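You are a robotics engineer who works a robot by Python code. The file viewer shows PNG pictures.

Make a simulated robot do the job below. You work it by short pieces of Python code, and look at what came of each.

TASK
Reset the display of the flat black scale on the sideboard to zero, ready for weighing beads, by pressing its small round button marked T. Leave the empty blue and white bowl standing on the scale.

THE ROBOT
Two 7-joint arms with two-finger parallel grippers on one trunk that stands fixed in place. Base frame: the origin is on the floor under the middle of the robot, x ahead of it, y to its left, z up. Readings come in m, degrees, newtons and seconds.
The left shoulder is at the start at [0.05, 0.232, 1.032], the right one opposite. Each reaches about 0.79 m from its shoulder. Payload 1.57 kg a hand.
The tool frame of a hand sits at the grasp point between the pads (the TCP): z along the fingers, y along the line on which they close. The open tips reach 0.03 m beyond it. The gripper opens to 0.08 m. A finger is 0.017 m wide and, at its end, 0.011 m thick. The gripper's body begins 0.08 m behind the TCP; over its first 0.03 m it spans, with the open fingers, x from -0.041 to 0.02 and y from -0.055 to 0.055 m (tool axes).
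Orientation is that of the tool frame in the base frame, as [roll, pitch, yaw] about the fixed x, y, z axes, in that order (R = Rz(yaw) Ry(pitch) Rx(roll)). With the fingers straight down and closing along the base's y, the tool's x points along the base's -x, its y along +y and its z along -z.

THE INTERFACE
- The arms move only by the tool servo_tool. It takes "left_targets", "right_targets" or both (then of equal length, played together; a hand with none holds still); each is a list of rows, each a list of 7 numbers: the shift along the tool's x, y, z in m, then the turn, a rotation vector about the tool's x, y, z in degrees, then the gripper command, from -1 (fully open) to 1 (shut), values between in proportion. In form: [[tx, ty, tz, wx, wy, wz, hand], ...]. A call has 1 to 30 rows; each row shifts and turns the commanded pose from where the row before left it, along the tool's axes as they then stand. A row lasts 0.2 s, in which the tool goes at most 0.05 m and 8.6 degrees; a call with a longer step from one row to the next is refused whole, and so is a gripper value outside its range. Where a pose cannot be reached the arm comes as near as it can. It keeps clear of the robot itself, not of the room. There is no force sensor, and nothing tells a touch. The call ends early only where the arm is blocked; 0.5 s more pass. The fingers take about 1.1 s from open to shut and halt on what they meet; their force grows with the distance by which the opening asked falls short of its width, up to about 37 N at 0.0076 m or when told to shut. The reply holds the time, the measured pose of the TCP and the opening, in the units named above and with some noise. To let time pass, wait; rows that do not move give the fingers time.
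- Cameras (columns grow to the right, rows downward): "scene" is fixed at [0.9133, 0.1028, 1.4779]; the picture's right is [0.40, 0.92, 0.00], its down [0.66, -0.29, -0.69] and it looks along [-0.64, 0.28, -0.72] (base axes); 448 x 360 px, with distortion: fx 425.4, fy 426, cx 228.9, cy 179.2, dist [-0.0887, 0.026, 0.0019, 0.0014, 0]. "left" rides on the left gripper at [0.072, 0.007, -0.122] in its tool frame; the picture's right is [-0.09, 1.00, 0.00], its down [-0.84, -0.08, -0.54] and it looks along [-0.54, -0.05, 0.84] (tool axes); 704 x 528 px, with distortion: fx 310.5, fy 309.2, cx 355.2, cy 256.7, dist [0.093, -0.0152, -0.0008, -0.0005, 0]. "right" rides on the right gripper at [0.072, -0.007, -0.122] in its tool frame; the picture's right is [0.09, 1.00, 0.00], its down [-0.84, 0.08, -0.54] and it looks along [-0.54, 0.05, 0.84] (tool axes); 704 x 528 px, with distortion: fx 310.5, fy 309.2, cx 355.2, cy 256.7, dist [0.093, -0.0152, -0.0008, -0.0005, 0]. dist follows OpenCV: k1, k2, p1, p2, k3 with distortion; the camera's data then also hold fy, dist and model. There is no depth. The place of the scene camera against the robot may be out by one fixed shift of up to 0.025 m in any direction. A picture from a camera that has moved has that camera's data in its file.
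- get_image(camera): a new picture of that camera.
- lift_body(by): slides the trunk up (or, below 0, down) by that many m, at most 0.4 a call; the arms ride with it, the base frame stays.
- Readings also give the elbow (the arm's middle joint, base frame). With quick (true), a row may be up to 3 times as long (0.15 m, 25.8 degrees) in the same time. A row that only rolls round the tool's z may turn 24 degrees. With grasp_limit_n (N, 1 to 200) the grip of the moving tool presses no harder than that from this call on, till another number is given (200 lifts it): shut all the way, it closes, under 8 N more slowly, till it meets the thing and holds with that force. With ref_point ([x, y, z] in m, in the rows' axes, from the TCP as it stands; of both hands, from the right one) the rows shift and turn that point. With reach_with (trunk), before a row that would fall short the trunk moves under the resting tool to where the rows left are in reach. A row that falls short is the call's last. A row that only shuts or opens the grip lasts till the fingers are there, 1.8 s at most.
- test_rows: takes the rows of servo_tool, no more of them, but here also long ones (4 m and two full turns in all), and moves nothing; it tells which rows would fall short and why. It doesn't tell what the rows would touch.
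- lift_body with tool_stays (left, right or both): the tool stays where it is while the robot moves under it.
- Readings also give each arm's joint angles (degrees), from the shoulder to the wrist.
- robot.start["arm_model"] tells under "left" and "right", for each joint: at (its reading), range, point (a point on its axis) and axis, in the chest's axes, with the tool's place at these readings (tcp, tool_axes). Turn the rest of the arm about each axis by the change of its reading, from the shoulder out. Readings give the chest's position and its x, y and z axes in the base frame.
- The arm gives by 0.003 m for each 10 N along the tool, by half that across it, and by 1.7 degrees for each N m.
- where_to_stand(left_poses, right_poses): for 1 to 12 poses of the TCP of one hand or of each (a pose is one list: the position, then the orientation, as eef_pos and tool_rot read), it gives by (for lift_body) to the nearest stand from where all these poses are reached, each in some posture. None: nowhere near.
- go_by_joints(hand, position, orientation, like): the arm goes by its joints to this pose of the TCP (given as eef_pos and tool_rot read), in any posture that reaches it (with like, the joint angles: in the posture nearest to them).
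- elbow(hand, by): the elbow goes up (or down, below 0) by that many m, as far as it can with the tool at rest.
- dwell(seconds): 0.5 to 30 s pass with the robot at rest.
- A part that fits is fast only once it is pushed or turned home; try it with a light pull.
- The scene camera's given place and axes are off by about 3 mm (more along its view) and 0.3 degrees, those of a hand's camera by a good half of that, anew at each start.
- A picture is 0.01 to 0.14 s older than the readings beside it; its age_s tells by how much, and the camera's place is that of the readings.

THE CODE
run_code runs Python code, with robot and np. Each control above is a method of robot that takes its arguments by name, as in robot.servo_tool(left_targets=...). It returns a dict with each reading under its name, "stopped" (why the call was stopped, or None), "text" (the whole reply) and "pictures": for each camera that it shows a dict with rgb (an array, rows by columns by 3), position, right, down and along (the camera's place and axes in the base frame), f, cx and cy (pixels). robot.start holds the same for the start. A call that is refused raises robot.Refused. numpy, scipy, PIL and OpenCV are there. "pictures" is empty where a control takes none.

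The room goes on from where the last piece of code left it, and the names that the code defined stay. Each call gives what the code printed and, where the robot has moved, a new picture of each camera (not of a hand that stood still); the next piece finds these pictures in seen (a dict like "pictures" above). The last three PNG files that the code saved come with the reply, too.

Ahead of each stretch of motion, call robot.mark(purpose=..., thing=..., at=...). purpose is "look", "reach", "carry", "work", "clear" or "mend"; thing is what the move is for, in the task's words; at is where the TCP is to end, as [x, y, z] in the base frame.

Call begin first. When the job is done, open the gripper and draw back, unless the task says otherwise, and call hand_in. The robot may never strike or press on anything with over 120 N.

Request:
begin()

```text
The code runs in /workdir/runs/start0.
clock: 0.0
left_eef_pos: [0.3234, 0.3383, 1.0821]
left_tool_rot: [180.0, 0.0, -180.0]
left_grip_width: 0.08
left_joint angles: [-0.3, 130.5, 25.4, 102.8, 135.6, -99.7, 26.5]
left_elbow: [0.0682, 0.4489, 1.2278]
right_eef_pos: [0.4089, 0.0421, 0.9993]
right_tool_rot: [-179.9, 0.1, 179.9]
right_grip_width: 0.0799
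right_joint angles: [109.3, 1.8, -80.0, 74.7, -73.6, 104.8, -103.2]
right_elbow: [0.3264, -0.222, 1.132]
trunk travel left (down, up): [-0.2, 0.243]
chest position: [0.0004, -0.0002, 1.032]
chest axes: [[1.0, 0.0, 0.0], [0.0, 1.0, 0.0], [0.0, 0.0, 1.0]]
at 0 s; pictures: scene, right, left
```

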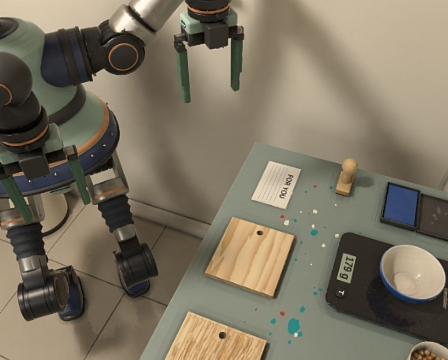

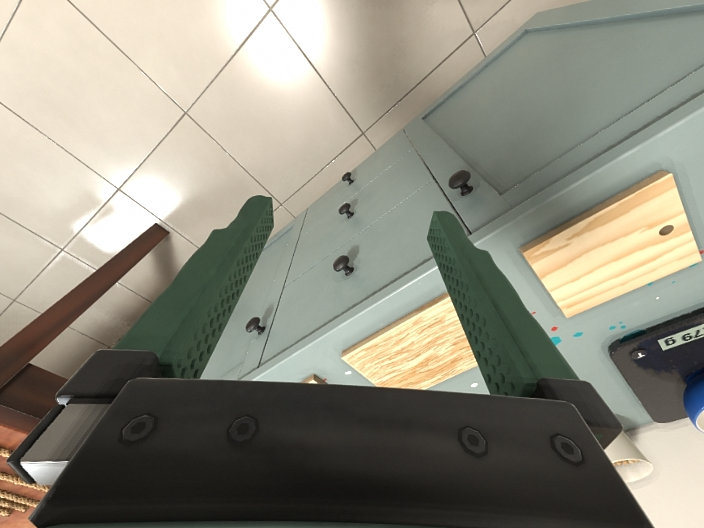

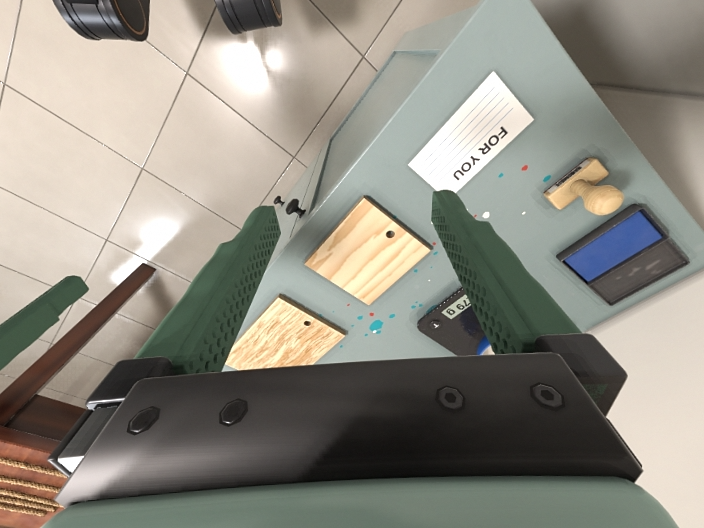

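```python
import cv2, json
from PIL import Image
S=robot.start
print(S.keys())
for k,v in S['pictures'].items():
    print(k,{a:(b if a!='rgb' else b.shape) for a,b in v.items()})
print(S['arm_model'])
print(S.get('text'))
def crop(p,box,s,name):
    im=Image.fromarray(p['rgb']).crop(box); im=im.resize((im.width*s,im.height*s),Image.BICUBIC); im.save(name)
crop(S['pictures']['scene'],(308,210,448,360),7,'a.png')
crop(S['pictures']['right'],(584,290,704,440),7,'b.png')
crop(S['pictures']['left'],(400,270,520,370),8,'c.png')
```

```text
dict_keys(['stopped', 'text', 'clock', 'left_eef_pos', 'left_tool_rot', 'left_grip_width', 'left_joint angles', 'left_elbow', 'right_eef_pos', 'right_tool_rot', 'right_grip_width', 'right_joint angles', 'right_elbow', 'trunk travel left (down, up)', 'chest position', 'chest axes', 'pictures', 'arm_model'])
scene {'position': array([0.9133, 0.1028, 1.4779]), 'right': array([0.3982, 0.9173, 0.    ]), 'down': array([ 0.6608, -0.2869, -0.6935]), 'along': array([-0.6362,  0.2762, -0.7204]), 'f': 425.4, 'cx': 228.9, 'cy': 179.2, 'fy': 426.0, 'dist': array([-0.0887,  0.026 ,  0.0019,  0.0014,  0.    ]), 'model': 'radial', 'age_s': 0.089, 'rgb': (360, 448, 3)}
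right {'position': array([0.3368, 0.0337, 1.1236]), 'right': array([-9.060e-02,  9.958e-01, -4.000e-04]), 'down': array([0.8371, 0.0764, 0.5417]), 'along': array([ 0.5395,  0.0488, -0.8406]), 'f': 310.5, 'cx': 355.2, 'cy': 256.7, 'fy': 309.2, 'dist': array([ 0.093 , -0.0152, -0.0008, -0.0005,  0.    ]), 'model': 'radial', 'age_s': 0.073, 'rgb': (528, 704, 3)}
left {'position': array([0.2516, 0.3457, 1.2048]), 'right': array([9.230e-02, 9.958e-01, 6.000e-04]), 'down': array([ 0.836 , -0.0779,  0.5432]), 'along': array([ 0.5409, -0.0496, -0.8396]), 'f': 310.5, 'cx': 355.2, 'cy': 256.7, 'fy': 309.2, 'dist': array([ 0.093 , -0.0152, -0.0008, -0.0005,  0.    ]), 'model': 'radial', 'age_s': 0.093, 'rgb': (528, 704, 3)}
{'left': {'at': [-0.27, 130.53, 25.35, 102.78, 135.64, -99.73, 26.5], 'range': [[-66.0, 170.0], [-23.0, 147.0], [-147.0, 147.0], [2.0, 144.0], [-164.0, 164.0], [-115.0, 115.0], [-172.0, 172.0]], 'point': [[0.05, 0.1677, 0.0], [0.05, 0.2321, 0.0], [0.0503, 0.2992, 0.0574], [0.069, 0.4504, 0.1978], [0.1535, 0.4239, 0.2273], [0.3245, 0.3387, 0.2602], [0.3245, 0.3387, 0.2052]], 'axis': [[0.0, -1.0, 0.0], [1.0, 0.0, -0.0048], [-0.0031, -0.7601, -0.6498], [0.4249, 0.5873, -0.6889], [-0.8821, 0.4395, -0.1693], [-0.446, -0.8951, -0.0001], [-0.0003, 0.0, 1.0]], 'slides': [False, False, False, False, False, False, False], 'tcp': [0.3246, 0.3387, 0.0502], 'tool_axes': [[-1.0, -0.0003, -0.0003], [-0.0003, 1.0, 0.0], [0.0003, 0.0, -1.0]]}, 'right': {'at': [109.33, 1.8, -79.98, 74.7, -73.58, 104.8, -103.25], 'range': [[-66.0, 170.0], [-23.0, 147.0], [-147.0, 147.0], [2.0, 144.0], [-164.0, 164.0], [-115.0, 115.0], [-172.0, 172.0]], 'point': [[0.05, -0.1677, 0.0], [0.05, -0.2321, 0.0], [0.1333, -0.2349, 0.0292], [0.3272, -0.2217, 0.1009], [0.3657, -0.1416, 0.1297], [0.4087, 0.0407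, 0.1793], [0.4087, 0.0407, 0.1243]], 'axis': [[0.0, -1.0, 0.0], [0.3311, 0.0, -0.9436], [0.9431, -0.0315, 0.3309], [-0.3312, -0.1739, 0.9274], [0.2215, 0.9411, 0.2556], [-0.9734, 0.2291, 0.0001], [0.0, 0.0002, -1.0]], 'slides': [False, False, False, False, False, False, False], 'tcp': [0.4087, 0.0408, -0.0307], 'tool_axes': [[-1.0, 0.0, 0.0], [0.0, 1.0, 0.0002], [0.0, 0.0002, -1.0]]}}
clock: 0.0
left_eef_pos: [0.3234, 0.3383, 1.0821]
left_tool_rot: [180.0, 0.0, -180.0]
left_grip_width: 0.08
left_joint angles: [-0.3, 130.5, 25.4, 102.8, 135.6, -99.7, 26.5]
left_elbow: [0.0682, 0.4489, 1.2278]
right_eef_pos: [0.4089, 0.0421, 0.9993]
right_tool_rot: [-179.9, 0.1, 179.9]
right_grip_width: 0.0799
right_joint angles: [109.3, 1.8, -80.0, 74.7, -73.6, 104.8, -103.2]
right_elbow: [0.3264, -0.222, 1.132]
trunk travel left (down, up): [-0.2, 0.243]
chest position: [0.0004, -0.0002, 1.032]
chest axes: [[1.0, 0.0, 0.0], [0.0, 1.0, 0.0], [0.0, 0.0, 1.0]]
at 0 s; pictures: a.png, b.png, c.png
```

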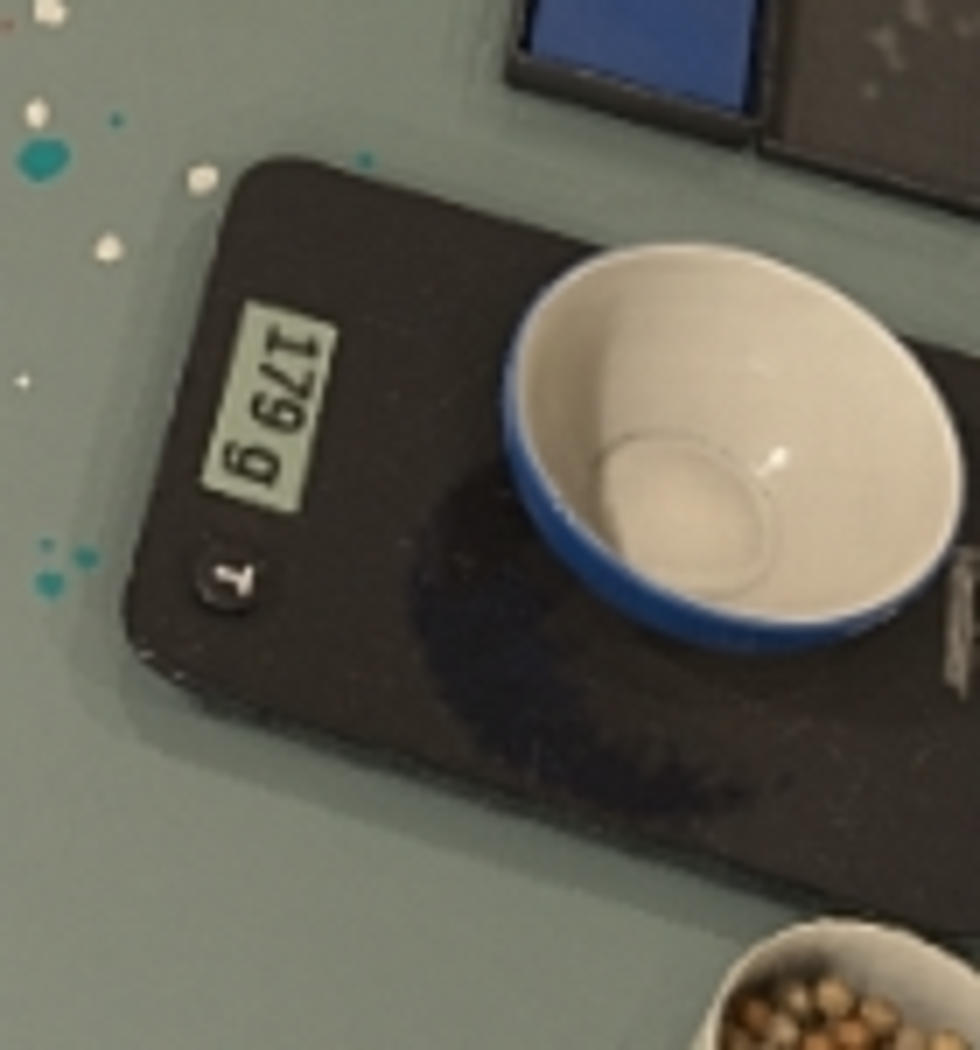

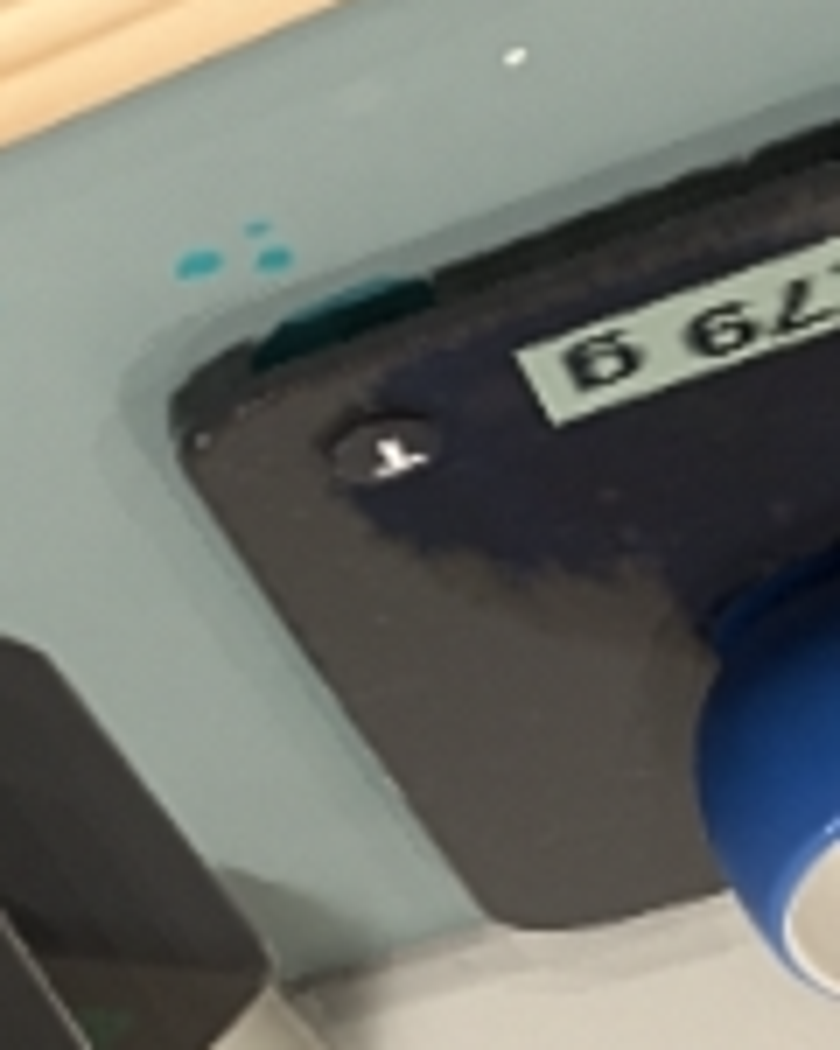

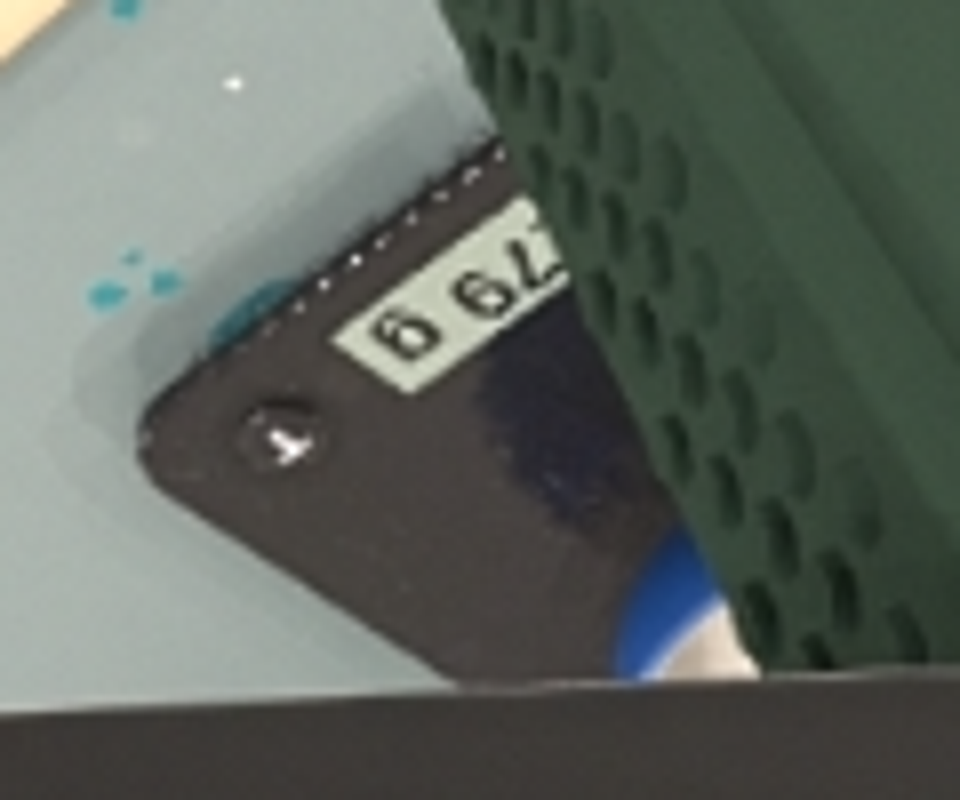

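```python
from scipy.spatial.transform import Rotation as Rot
def K(p): return np.array([[p['f'],0,p['cx']],[0,p['fy'],p['cy']],[0,0,1.]])
def ray(p,uv):
    n=cv2.undistortPointsIter(np.array([[uv]],float),K(p),np.array(p['dist']),None,None,(3,100,1e-10))[0,0]
    d=n[0]*p['right']+n[1]*p['down']+p['along']; return np.array(p['position']),d/np.linalg.norm(d)
def proj(p,X):
    X=np.atleast_2d(X)-p['position']; c=np.stack([X@p['right'],X@p['down'],X@p['along']],1)
    return cv2.projectPoints(c,np.zeros(3),np.zeros(3),K(p),np.array(p['dist']))[0][:,0]
def tri(rs):
    A=np.zeros((3,3));b=np.zeros(3)
    for o,d in rs:
        M=np.eye(3)-np.outer(d,d);A+=M;b+=M@o
    X=np.linalg.solve(A,b)
    return X,[round(float(np.linalg.norm(np.cross(X-o,d))),4) for o,d in rs]
def onz(p,uv,z):
    o,d=ray(p,uv);return o+d*(z-o[2])/d[2]
P=S['pictures']
def un(box,s,xy): return (box[0]+xy[0]/s-0.5, box[1]+xy[1]/s-0.5)
sc=lambda xy:un((308,210),7,xy); ri=lambda xy:un((584,290),7,xy); le=lambda xy:un((400,270),8,xy)
pts={'T':((229,579),(392,452),(283,440)),
'btn':((226,580),(385,451),(279,438)),
'd1':((201,483),(516,352),(331,340)),
'd2':((296,513),(556,427),(409,394)),
'spotA':((49,584),(198,265),(106,295)),
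'spotB':((86,558),(273,259),(165,283)),
'white':((23,381),(514,57),(233,83))}
for k,(a,b,c) in pts.items():
    rs=[ray(P['scene'],sc(a)),ray(P['right'],ri(b)),ray(P['left'],le(c))]
    X,e=tri(rs[1:]);X3,e3=tri(rs)
    print(k,X.round(4),e,X3.round(4),e3, proj(P['scene'],X).round(1), np.round(sc(a),1))
```

```text
T [0.6506 0.4453 0.8208] [0.0013, 0.0013] [0.6513 0.4388 0.8179] [0.013, 0.007, 0.0068] [[349.  284.8]] [340.2 292.2]
btn [0.6509 0.4446 0.8201] [0.0015, 0.0015] [0.6512 0.438  0.8176] [0.0129, 0.0069, 0.0069] [[348.7 285.2]] [339.8 292.4]
d1 [0.6246 0.4545 0.8184] [0.0011, 0.0011] [0.6246 0.4479 0.8162] [0.0126, 0.0065, 0.0068] [[344.8 271.8]] [336.2 278.5]
d2 [0.6417 0.4714 0.8189] [0.0017, 0.0017] [0.6419 0.465  0.8164] [0.0124, 0.0067, 0.0067] [[358.1 275.9]] [349.8 282.8]
spotA [0.6258 0.4113 0.7999] [0.0016, 0.0016] [0.6263 0.405  0.7975] [0.0124, 0.0068, 0.0065] [[322.9 286.3]] [314.5 292.9]
spotB [0.6229 0.4238 0.8   ] [0.0013, 0.0013] [0.6236 0.4176 0.7974] [0.0124, 0.0067, 0.0064] [[328.  282.5]] [319.8 289.2]
white [0.5699 0.4365 0.8001] [0.0014, 0.0014] [0.5705 0.4303 0.7975] [0.0124, 0.0067, 0.0066] [[318.6 257.4]] [310.8 263.9]
at 0 s; pictures: none, as the robot has not moved
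```

```python
crop(P['scene'],(160,0,260,120),8,'a.png')
crop(P['left'],(220,170,500,290),4,'b.png')
crop(P['right'],(220,170,500,290),4,'c.png')
Ps=dict(P['scene'])
# scene shift from hand-camera triangulation
A=np.zeros((3,3));b=np.zeros(3)
for k,(a,b_,c) in pts.items():
    X,e=tri([ray(P['right'],ri(b_)),ray(P['left'],le(c))]);o,d=ray(Ps,sc(a))
    print(k,(X-onz(Ps,sc(a),X[2])).round(4))
sh=np.array([-0.0045,0.0235,0])
for n,xy,z in [('bowl bottom',(685,515),0.825),('rim l',(515,380),.87),('rim r',(962,480),.87),('rim t',(680,243),.87),('rim b',(790,622),.87),('corner',(255,160),.818),('corner2',(130,640),.818),('cup',(830,920),.87),('disp',(246,300),.818),('disp',(337,326),.818)]:
    print(n,(onz(Ps,sc(xy),z)+sh).round(3))
def Rtool(yaw,tilt):
    R0=np.array([[-1,0,0],[0,1,0],[0,0,-1.]])
    return Rot.from_euler('z',yaw,degrees=True).as_matrix()@Rot.from_euler('y',-tilt,degrees=True).as_matrix()@R0
def rpy(R): return Rot.from_matrix(R).as_euler('xyz',degrees=True)
B=np.array([0.651,0.445,0.821])
for t in (10,15,20,25,30,35):
    R=Rtool(20,t); tcp=B-R@np.array([0.007,0,0.03])
    r=robot.where_to_stand(left_poses=[list(tcp)+list(rpy(R)),list(tcp+[0,0,0.04])+list(rpy(R))])
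    print(t,R[:,2].round(2),r['text'])
```

```text
T [-0.0059  0.0221 -0.    ]
btn [-0.0053  0.022  -0.    ]
d1 [-0.0052  0.0217  0.    ]
d2 [-0.0054  0.0216  0.    ]
spotA [-0.0052  0.0207  0.    ]
spotB [-0.0055  0.0207  0.    ]
white [-0.0064  0.0211  0.    ]
bowl bottom [0.686 0.56  0.825]
rim l [0.655 0.516 0.87 ]
rim r [0.722 0.597 0.87 ]
rim t [0.639 0.579 0.87 ]
rim b [0.734 0.534 0.87 ]
corner [0.545 0.527 0.818]
corner2 [0.655 0.417 0.818]
cup [0.793 0.495 0.87 ]
disp [0.583 0.498 0.818]
disp [0.6   0.516 0.818]
10 [ 0.16  0.06 -0.98] by: None
15 [ 0.24  0.09 -0.97] by: None
20 [ 0.32  0.12 -0.94] by: None
25 [ 0.4   0.14 -0.91] by: 0.0
30 [ 0.47  0.17 -0.87] by: 0.0
35 [ 0.54  0.2  -0.82] by: 0.0
at 0 s; pictures: scene, a.png, b.png, c.png
```

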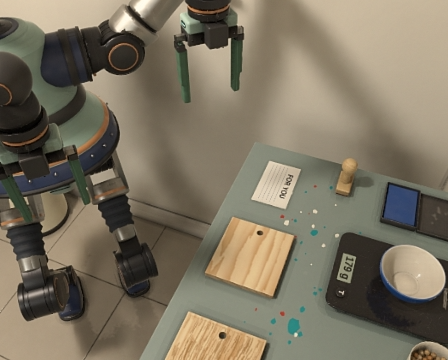

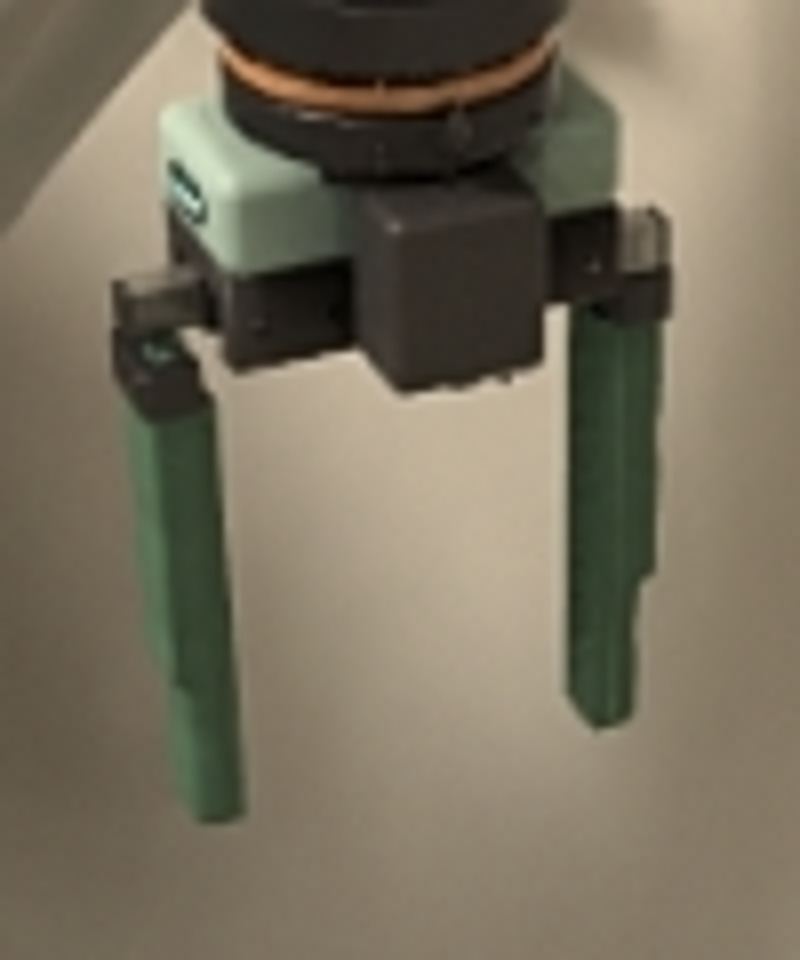

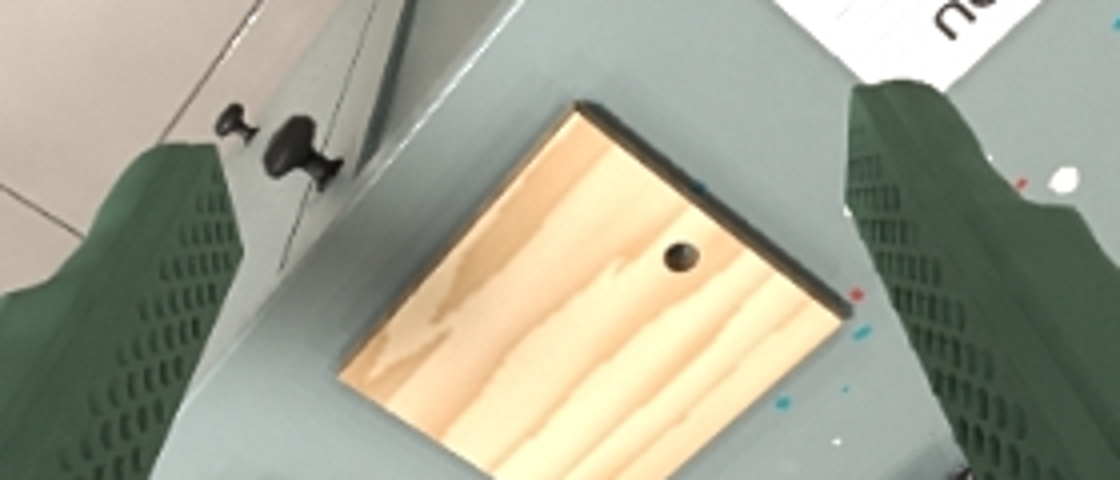

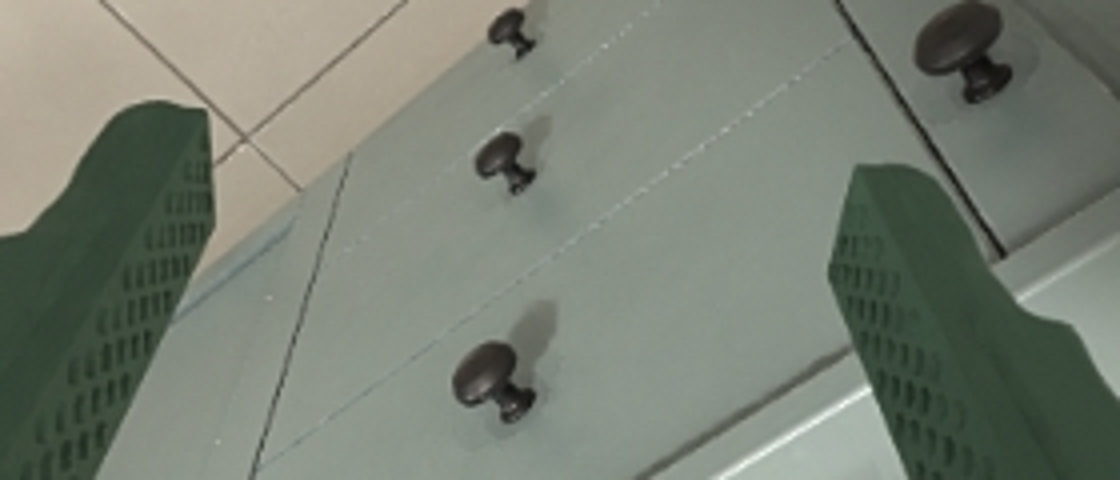

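```python
def pose(r,h='left'): return np.array(r[h+'_eef_pos']),Rot.from_euler('xyz',r[h+'_tool_rot'],degrees=True).as_matrix()
p0,R0=pose(S)
# fingertip corners in the tool frame
pl=P['left']
for xy in [(216,144),(243,250),(160,144),(853,86),(846,200),(915,80)]:
    o,d=ray(pl,un((220,170),4,xy)); o=R0.T@(o-p0); d=R0.T@d
    print(xy,'z=.03:',(o+d*(0.03-o[2])/d[2]).round(4),' y=.04:',(o+d*(np.sign(xy[0]-500)*.04-o[1])/d[1]).round(4))
for uv in [(130,212),(210,237)]: print('wall',onz(Ps,uv,0.0).round(2))
def rows_from(pa,Ra,poses,grips):
    rows=[]
    for (p,R),g in zip(poses,grips):
        rows.append([float(x) for x in list(Ra.T@(p-pa))+list(Rot.from_matrix(Ra.T@R).as_rotvec(degrees=True))+[g]]); pa,Ra=p,R
    return rows
def interp(pa,Ra,pb,Rb,n,ease=True):
    rv=Rot.from_matrix(Ra.T@Rb).as_rotvec(); out=[]
    for i in range(1,n+1):
        s=i/n
        if ease: s=0.5*s+0.5*(0.5-0.5*np.cos(np.pi*s))
        out.append((pa+(pb-pa)*s,Ra@Rot.from_rotvec(rv*s).as_matrix()))
    return out
TIP=np.array([0.0065,0,0.03])
for t in (24,26,28,30):
    R=Rtool(20,t); tcp=B-R@TIP
    ps=interp(p0,R0,tcp+[0,0,0.05],R,13)+[(tcp+[0,0,0.02],R),(tcp+[0,0,-0.008],R)]
    rows=rows_from(p0,R0,ps,[1]*len(ps))
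    r=robot.test_rows(left_targets=rows); print(t,tcp.round(3),r['text'])
```

```text
(216, 144) z=.03: [ 0.0094 -0.0413  0.03  ]  y=.04: [ 0.0111 -0.04    0.0258]
(243, 250) z=.03: [-0.0065 -0.0414  0.03  ]  y=.04: [-0.0042 -0.04    0.0256]
(160, 144) z=.03: [ 0.01   -0.0485  0.03  ]  y=.04: [ 0.0194 -0.04    0.0067]
(853, 86) z=.03: [0.0097 0.0415 0.03  ]  y=.04: [0.0125 0.04   0.0232]
(846, 200) z=.03: [-0.0064  0.0414  0.03  ]  y=.04: [-0.0033  0.04    0.0238]
(915, 80) z=.03: [0.0097 0.0492 0.03  ]  y=.04: [ 0.0234  0.04   -0.0037]
wall [-0.38  0.18 -0.  ]
wall [-0.11  0.46  0.  ]
24 [0.645 0.443 0.851] left hand would fall short: row 15 (row 15: joint 1, 2 at its end (1 is at the shoulder); short by 0.016 m and 0.0 degrees; another posture of the arm reaches the last pose; with reach_with the robot looks for a place from which the rows are in reach)
26 [0.644 0.443 0.851] every row is in reach
28 [0.643 0.442 0.851] every row is in reach
30 [0.642 0.442 0.85 ] every row is in reach
at 0 s; pictures: scene
```

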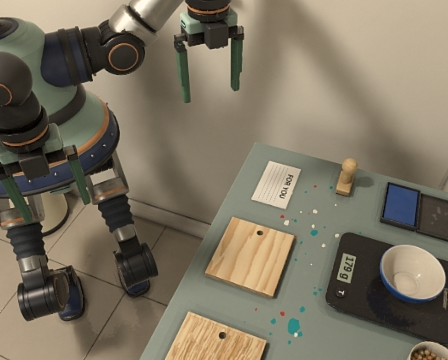

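```python
for t in (27,30,33):
  for yaw in (20,):
    R=Rtool(yaw,t); tcp=B-R@TIP
    ps=interp(p0,R0,tcp+[0,0,0.05],R,13)+[(tcp+[0,0,z],R) for z in (0.03,0.01,0,-0.01,-0.02,-0.03,-0.04,-0.05)]
    rows=rows_from(p0,R0,ps,[1]*len(ps))
    r=robot.test_rows(left_targets=rows); print(t,yaw,tcp.round(3),r['text'])
    ps=interp(p0,R0,tcp+[0,0,0.05],R,13)+[(tcp+[0,0,z],R) for z in (0.03,0.01,-0.005)]+[(tcp+[x,x*.36,-0.005],R) for x in (0.005,0.01,0.015,0.02,0.025,.03)]
    rows=rows_from(p0,R0,ps,[1]*len(ps))
    r=robot.test_rows(left_targets=rows); print(t,yaw,'out',r['text'])
```

```text
27 20 [0.644 0.442 0.851] left hand would fall short: row 19, 20, 21 (row 19: joint 1, 2 at its end (1 is at the shoulder); short by 0.008 m and 0.0 degrees; another posture of the arm reaches the last pose; with reach_with the robot looks for a place from which the rows are in reach)
27 20 out left hand would fall short: row 18, 19, 20, 21, 22 (row 18: joint 1, 2 at its end (1 is at the shoulder); short by 0.006 m and 0.0 degrees; another posture of the arm reaches the last pose; with reach_with the robot looks for a place from which the rows are in reach)
30 20 [0.642 0.442 0.85 ] left hand would fall short: row 21 (row 21: joint 1, 2 at its end (1 is at the shoulder); short by 0.008 m and 0.0 degrees; another posture of the arm reaches the last pose; with reach_with the robot looks for a place from which the rows are in reach)
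30 20 out left hand would fall short: row 20, 21, 22 (row 20: joint 1, 2 at its end (1 is at the shoulder); short by 0.007 m and 0.0 degrees; another posture of the arm reaches the last pose; with reach_with the robot looks for a place from which the rows are in reach)
33 20 [0.641 0.441 0.85 ] every row is in reach
33 20 out left hand would fall short: row 21, 22 (row 21: joint 1, 2 at its end (1 is at the shoulder); short by 0.003 m and 0.0 degrees; another posture of the arm reaches the last pose; with reach_with the robot looks for a place from which the rows are in reach)
at 0 s; pictures: scene
```

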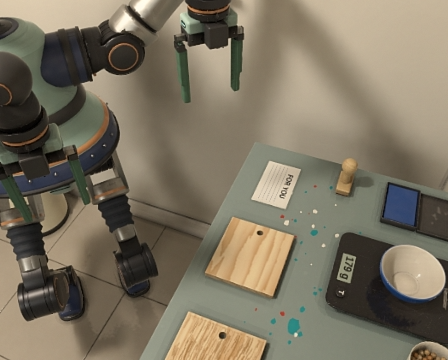

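```python
RP=Rtool(20,30); TIP=np.array([0.0075,0,0.03])
tcp=B-RP@TIP; goal=tcp+[0,0,0.05]
ps=interp(p0,R0,goal,RP,13)
rows=rows_from(p0,R0,ps,[1]*13)
robot.mark(purpose='reach',thing='small round button marked T on the scale',at=[float(x) for x in goal])
r1=robot.servo_tool(left_targets=rows); print(r1['text']); print(goal,rpy(RP))
```

```text
clock: 3.1
left_eef_pos: [0.6443, 0.4432, 0.903]
left_tool_rot: [-179.9, 29.8, -160.2]
left_grip_width: 0.0
left_joint angles: [-59.3, 142.9, 32.9, 56.7, 117.7, -49.1, 28.3]
left_elbow: [0.2669, 0.4025, 1.1408]
right_eef_pos: [0.4087, 0.042, 0.9994]
right_tool_rot: [-179.9, 0.1, 179.9]
right_grip_width: 0.0799
right_joint angles: [109.4, 1.8, -80.0, 74.7, -73.6, 104.8, -103.3]
right_elbow: [0.3264, -0.222, 1.132]
left joints allow a turn about the tool's z of: [200.0, -140.0]
trunk travel left (down, up): [-0.2, 0.243]
chest position: [0.0003, -0.0002, 1.0317]
chest axes: [[1.0, 0.0, 0.0002], [0.0, 1.0, 0.0], [-0.0002, 0.0, 1.0]]
[0.64300809 0.44209118 0.90073076] [-180.   30. -160.]
at 3 s; pictures: scene, left
```

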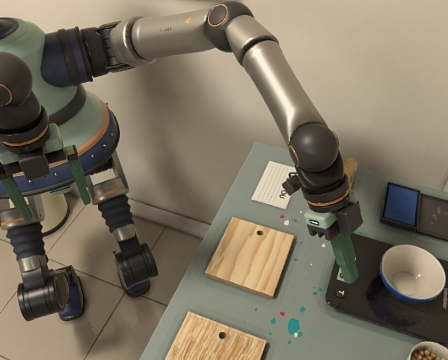

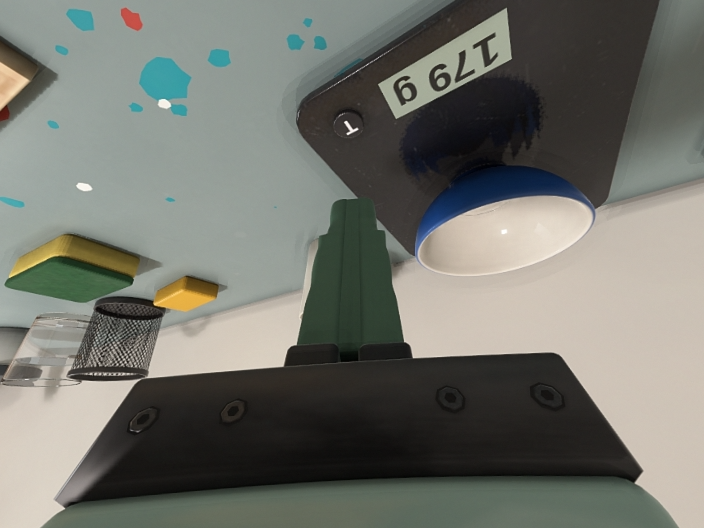

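```python
L1=seen['left']; S1=seen['scene']
print({a:b for a,b in L1.items() if a!='rgb'})
crop(L1,(310,70,410,230),8,'a.png')
crop(S1,(310,240,380,320),12,'b.png')
print(proj(L1,B))
p1,R1=pose(r1); print(proj(L1,p1+R1@TIP))
```

```text
{'position': array([0.525 , 0.4067, 0.973 ]), 'right': array([-0.2623,  0.9639,  0.0454]), 'down': array([0.4573, 0.0827, 0.8855]), 'along': array([ 0.8497,  0.2531, -0.4625]), 'f': 310.5, 'cx': 355.2, 'cy': 256.7, 'fy': 309.2, 'dist': array([ 0.093 , -0.0152, -0.0008, -0.0005,  0.    ]), 'model': 'radial', 'age_s': 0.082}
[[350.066408  132.8533977]]
[[355.15487201 205.87762795]]
at 3 s; pictures: a.png, b.png
```

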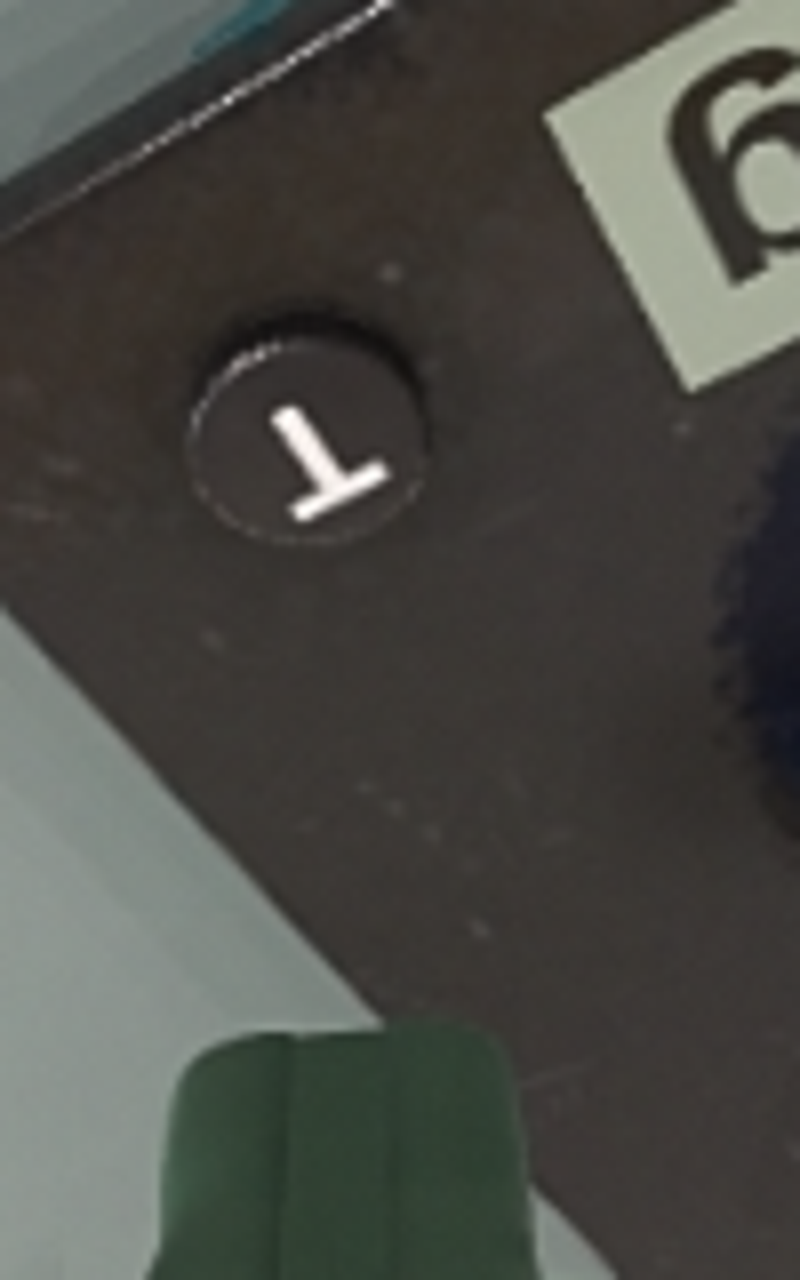

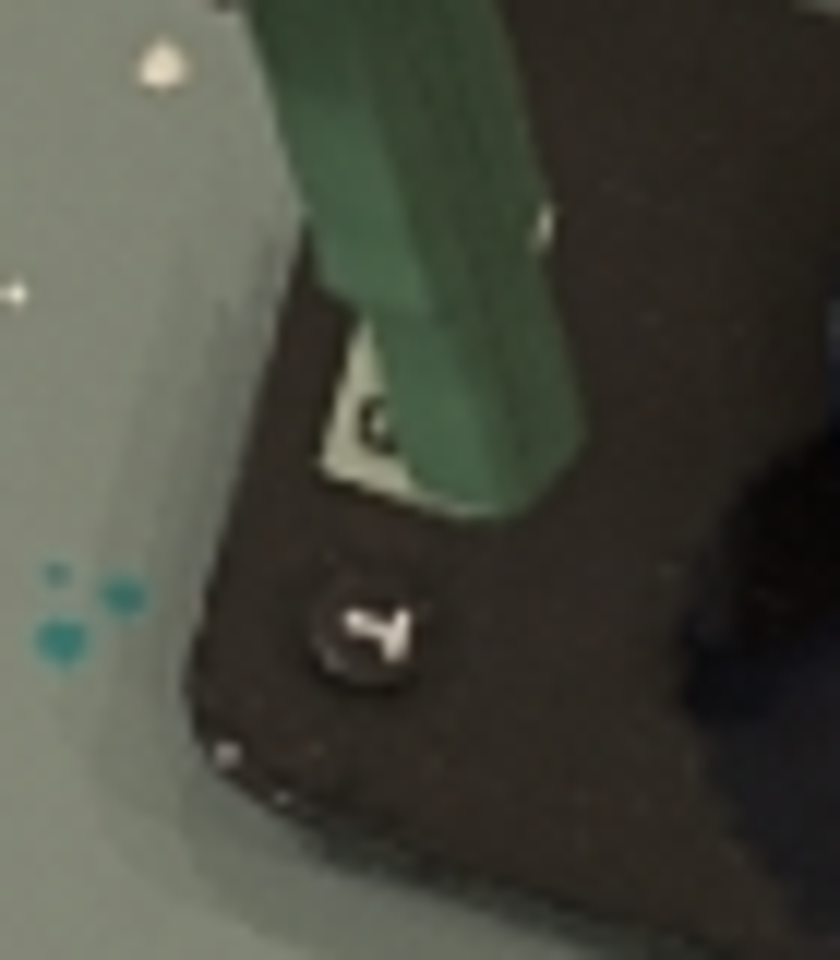

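```python
g=robot.get_image(camera='left'); print(g['text']); L2=g['pictures']['left']
print({a:b for a,b in L2.items() if a!='rgb'})
crop(L2,(270,0,430,230),5,'a.png')
g2=robot.get_image(camera='scene'); S2=g2['pictures']['scene']
g3=robot.get_image(camera='right'); R2=g3['pictures']['right']
print({a:b for a,b in R2.items() if a!='rgb'})
crop(R2,(584,290,704,440),7,'b.png')
```

```text
taken
{'position': array([0.525 , 0.4067, 0.973 ]), 'right': array([-0.2623,  0.9639,  0.0454]), 'down': array([0.4573, 0.0827, 0.8855]), 'along': array([ 0.8497,  0.2531, -0.4625]), 'f': 310.5, 'cx': 355.2, 'cy': 256.7, 'fy': 309.2, 'dist': array([ 0.093 , -0.0152, -0.0008, -0.0005,  0.    ]), 'model': 'radial', 'age_s': 0.082}
{'position': array([0.3366, 0.0337, 1.1237]), 'right': array([-9.070e-02,  9.958e-01, -5.000e-04]), 'down': array([0.8368, 0.0765, 0.5421]), 'along': array([ 0.5399,  0.0488, -0.8403]), 'f': 310.5, 'cx': 355.2, 'cy': 256.7, 'fy': 309.2, 'dist': array([ 0.093 , -0.0152, -0.0008, -0.0005,  0.    ]), 'model': 'radial', 'age_s': 0.095}
at 3 s; pictures: a.png, b.png
```

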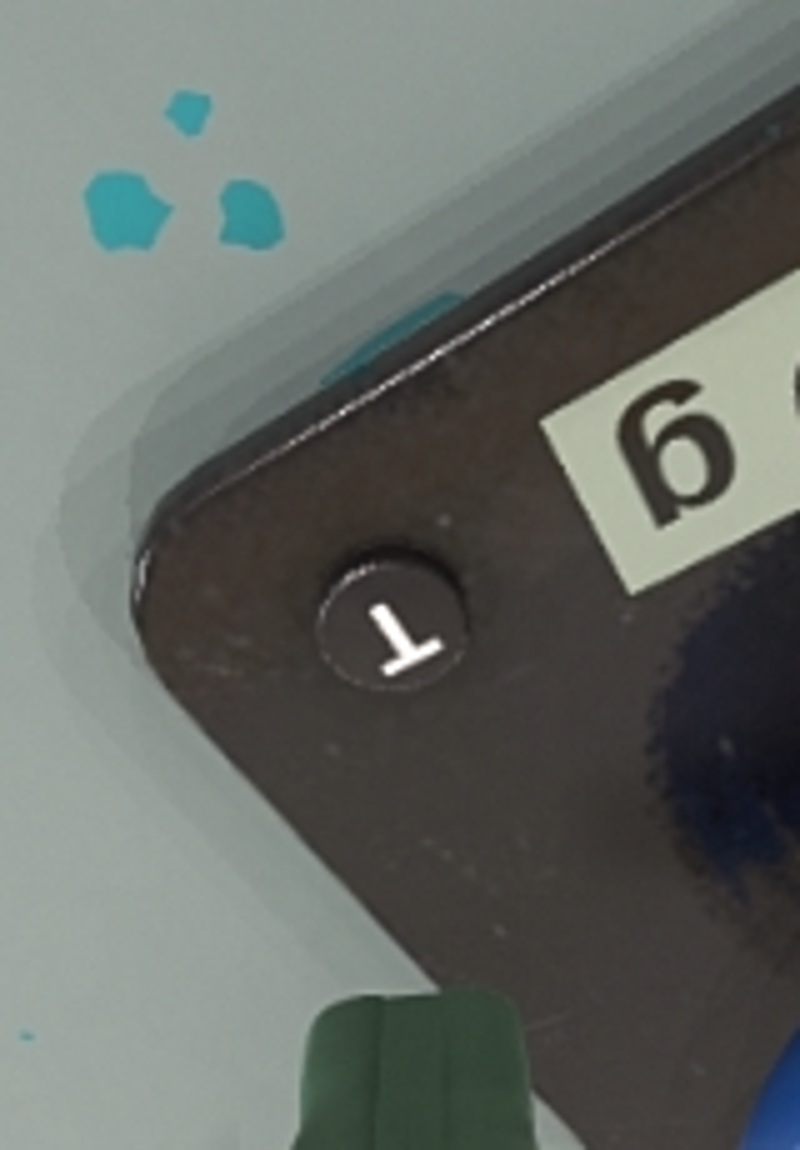

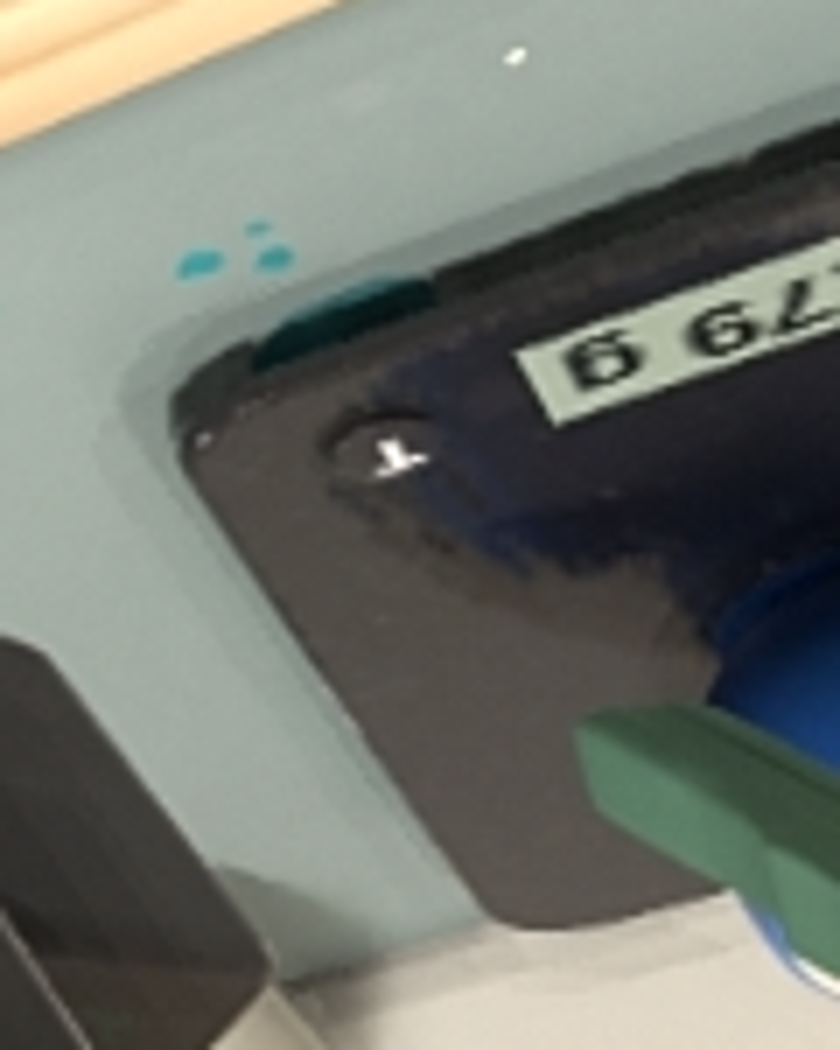

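```python
from scipy.optimize import least_squares
def cen(p,uv,rad,kind):
    im=p['rgb'].astype(float); u,v=uv
    for it in range(3):
        x0,y0=int(round(u)),int(round(v)); ys,xs=np.mgrid[max(0,y0-rad-1):y0+rad+2,x0-rad-1:x0+rad+2]
        w=im[ys,xs]; m=(xs-u)**2+(ys-v)**2<=rad**2
        f=(w[...,1]+w[...,2])/2-w[...,0] if kind=='teal' else (w[...,0]-w[...,1] if kind=='red' else w.mean(-1))
        lo=np.percentile(f[m],25); hi=f[m].max(); f=np.clip(f-lo-0.25*(hi-lo),0,None)*m
        u,v=(f*xs).sum()/f.sum(),(f*ys).sum()/f.sum()
    return (u,v)
l2=lambda xy:un((270,0),5,xy)
cams={'S':P['scene'],'R':P['right'],'L0':P['left'],'L1':L2}
obs={}
obs['T']={'S':cen(cams['S'],sc((229,579)),4,'w'),'R':cen(cams['R'],ri((396,458)),6,'w'),'L0':cen(cams['L0'],le((285,445)),5,'w'),'L1':cen(L2,l2((403,645)),11,'w')}
obs['d1']={'S':sc((201,483)),'R':ri((516,352)),'L0':le((331,340)),'L1':l2((539,421))}
obs['d2']={'S':sc((296,513)),'R':ri((556,427)),'L0':le((409,394)),'L1':l2((632,596))}
obs['A']={'S':cen(cams['S'],sc((49,584)),4,'teal'),'R':cen(cams['R'],ri((198,265)),5,'teal'),'L0':cen(cams['L0'],le((106,295)),4,'teal'),'L1':cen(L2,l2((125,210)),13,'teal')}
obs['B']={'S':cen(cams['S'],sc((86,558)),3,'teal'),'R':cen(cams['R'],ri((273,259)),4,'teal'),'L0':cen(cams['L0'],le((165,283)),3,'teal'),'L1':cen(L2,l2((251,214)),11,'teal')}
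for k,o in obs.items():
    print(k,{a:np.round(b,1) for a,b in o.items()})
    for combo in (('R','L0'),('R','L1'),('L0','L1'),('R','L0','L1')):
        X,e=tri([ray(cams[c],o[c]) for c in combo]); print('   ',combo,X.round(4),e)
# more spots, found by projection from L1 on z=0.8
for k,uv,kind,r in [('big',(165,78),'teal',34),('t1',(219,58),'teal',16),('t2',(80,19),'teal',20),('red',(131,19),'red',18),('w1',(84,187),'w',12)]:
    u=cen(L2,uv,r,kind); X=onz(L2,u,0.80); print(k,np.round(u,1),X.round(3),proj(cams['L0'],X).round(1),proj(cams['R'],X).round(1),proj(cams['S'],X-[-.0055,.021,0]).round(1))
crop(P['left'],(330,280,450,360),8,'a.png'); crop(P['right'],(510,290,630,370),8,'b.png'); crop(P['scene'],(240,280,360,360),8,'c.png')
```

```text
T {'S': array([341.5, 292.1]), 'R': array([640.1, 354.9]), 'L0': array([435.7, 325.3]), 'L1': array([349.7, 127.9])}
    ('R', 'L0') [0.6519 0.4465 0.8212] [0.0012, 0.0012]
    ('R', 'L1') [0.6484 0.4433 0.8234] [0.0021, 0.0021]
    ('L0', 'L1') [0.6387 0.4423 0.8322] [0.0011, 0.0011]
    ('R', 'L0', 'L1') [0.6494 0.4449 0.8221] [0.0023, 0.0012, 0.0023]
d1 {'S': array([336.2, 278.5]), 'R': array([657.2, 339.8]), 'L0': array([440.9, 312. ]), 'L1': array([377.3,  83.7])}
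    ('R', 'L0') [0.6246 0.4545 0.8184] [0.0011, 0.0011]
    ('R', 'L1') [0.6209 0.4507 0.8215] [0.0018, 0.0018]
    ('L0', 'L1') [0.6178 0.4516 0.8235] [0.0012, 0.0012]
    ('R', 'L0', 'L1') [0.622  0.4526 0.8198] [0.0022, 0.0013, 0.0021]
d2 {'S': array([349.8, 282.8]), 'R': array([662.9, 350.5]), 'L0': array([450.6, 318.8]), 'L1': array([395.9, 118.7])}
    ('R', 'L0') [0.6417 0.4714 0.8189] [0.0017, 0.0017]
    ('R', 'L1') [0.638  0.4677 0.8218] [0.0023, 0.0023]
    ('L0', 'L1') [0.637  0.4695 0.8203] [0.0011, 0.0011]
    ('R', 'L0', 'L1') [0.6394 0.4698 0.8197] [0.0028, 0.0012, 0.0022]
A {'S': array([314.7, 293. ]), 'R': array([612. , 327.3]), 'L0': array([412.9, 306.5]), 'L1': array([294.3,  41.6])}
    ('R', 'L0') [0.6258 0.4116 0.7999] [0.0014, 0.0014]
    ('R', 'L1') [0.6226 0.4089 0.8027] [0.0021, 0.0021]
    ('L0', 'L1') [0.6175 0.4098 0.8072] [0.0005, 0.0005]
    ('R', 'L0', 'L1') [0.623  0.41   0.8017] [0.0025, 0.0013, 0.002]
B {'S': array([319.8, 289.3]), 'R': array([622.7, 326.6]), 'L0': array([420.1, 304.9]), 'L1': array([319.6,  42.6])}
    ('R', 'L0') [0.6227 0.4237 0.8004] [0.0013, 0.0013]
    ('R', 'L1') [0.6196 0.421  0.803 ] [0.002, 0.002]
    ('L0', 'L1') [0.6151 0.4217 0.807 ] [0.0006, 0.0006]
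    ('R', 'L0', 'L1') [0.6201 0.4221 0.8019] [0.0023, 0.0012, 0.0019]
big [164.8  81. ] [0.66  0.344 0.8  ] [[374.9 324.2]] [[549.9 339.4]] [[290.5 324.7]]
t1 [219.   57.6] [0.64  0.373 0.8  ] [[390.8 314.6]] [[577.7 330.8]] [[299.4 307.8]]
t2 [81.  18.7] [0.639 0.316 0.8  ] [[358.8 316.4]] [[536.7 327. ]] [[270.2 319.8]]
red [131.2  18.9] [0.633 0.337 0.8  ] [[370.3 313. ]] [[553.8 325.1]] [[279.3 312. ]]
w1 [ 83.6 186.6] [0.768 0.266 0.8  ] [[339.2 366.1]] [[474.  381.7]] [[279.7 407. ]]
at 3 s; pictures: a.png, b.png, c.png
```

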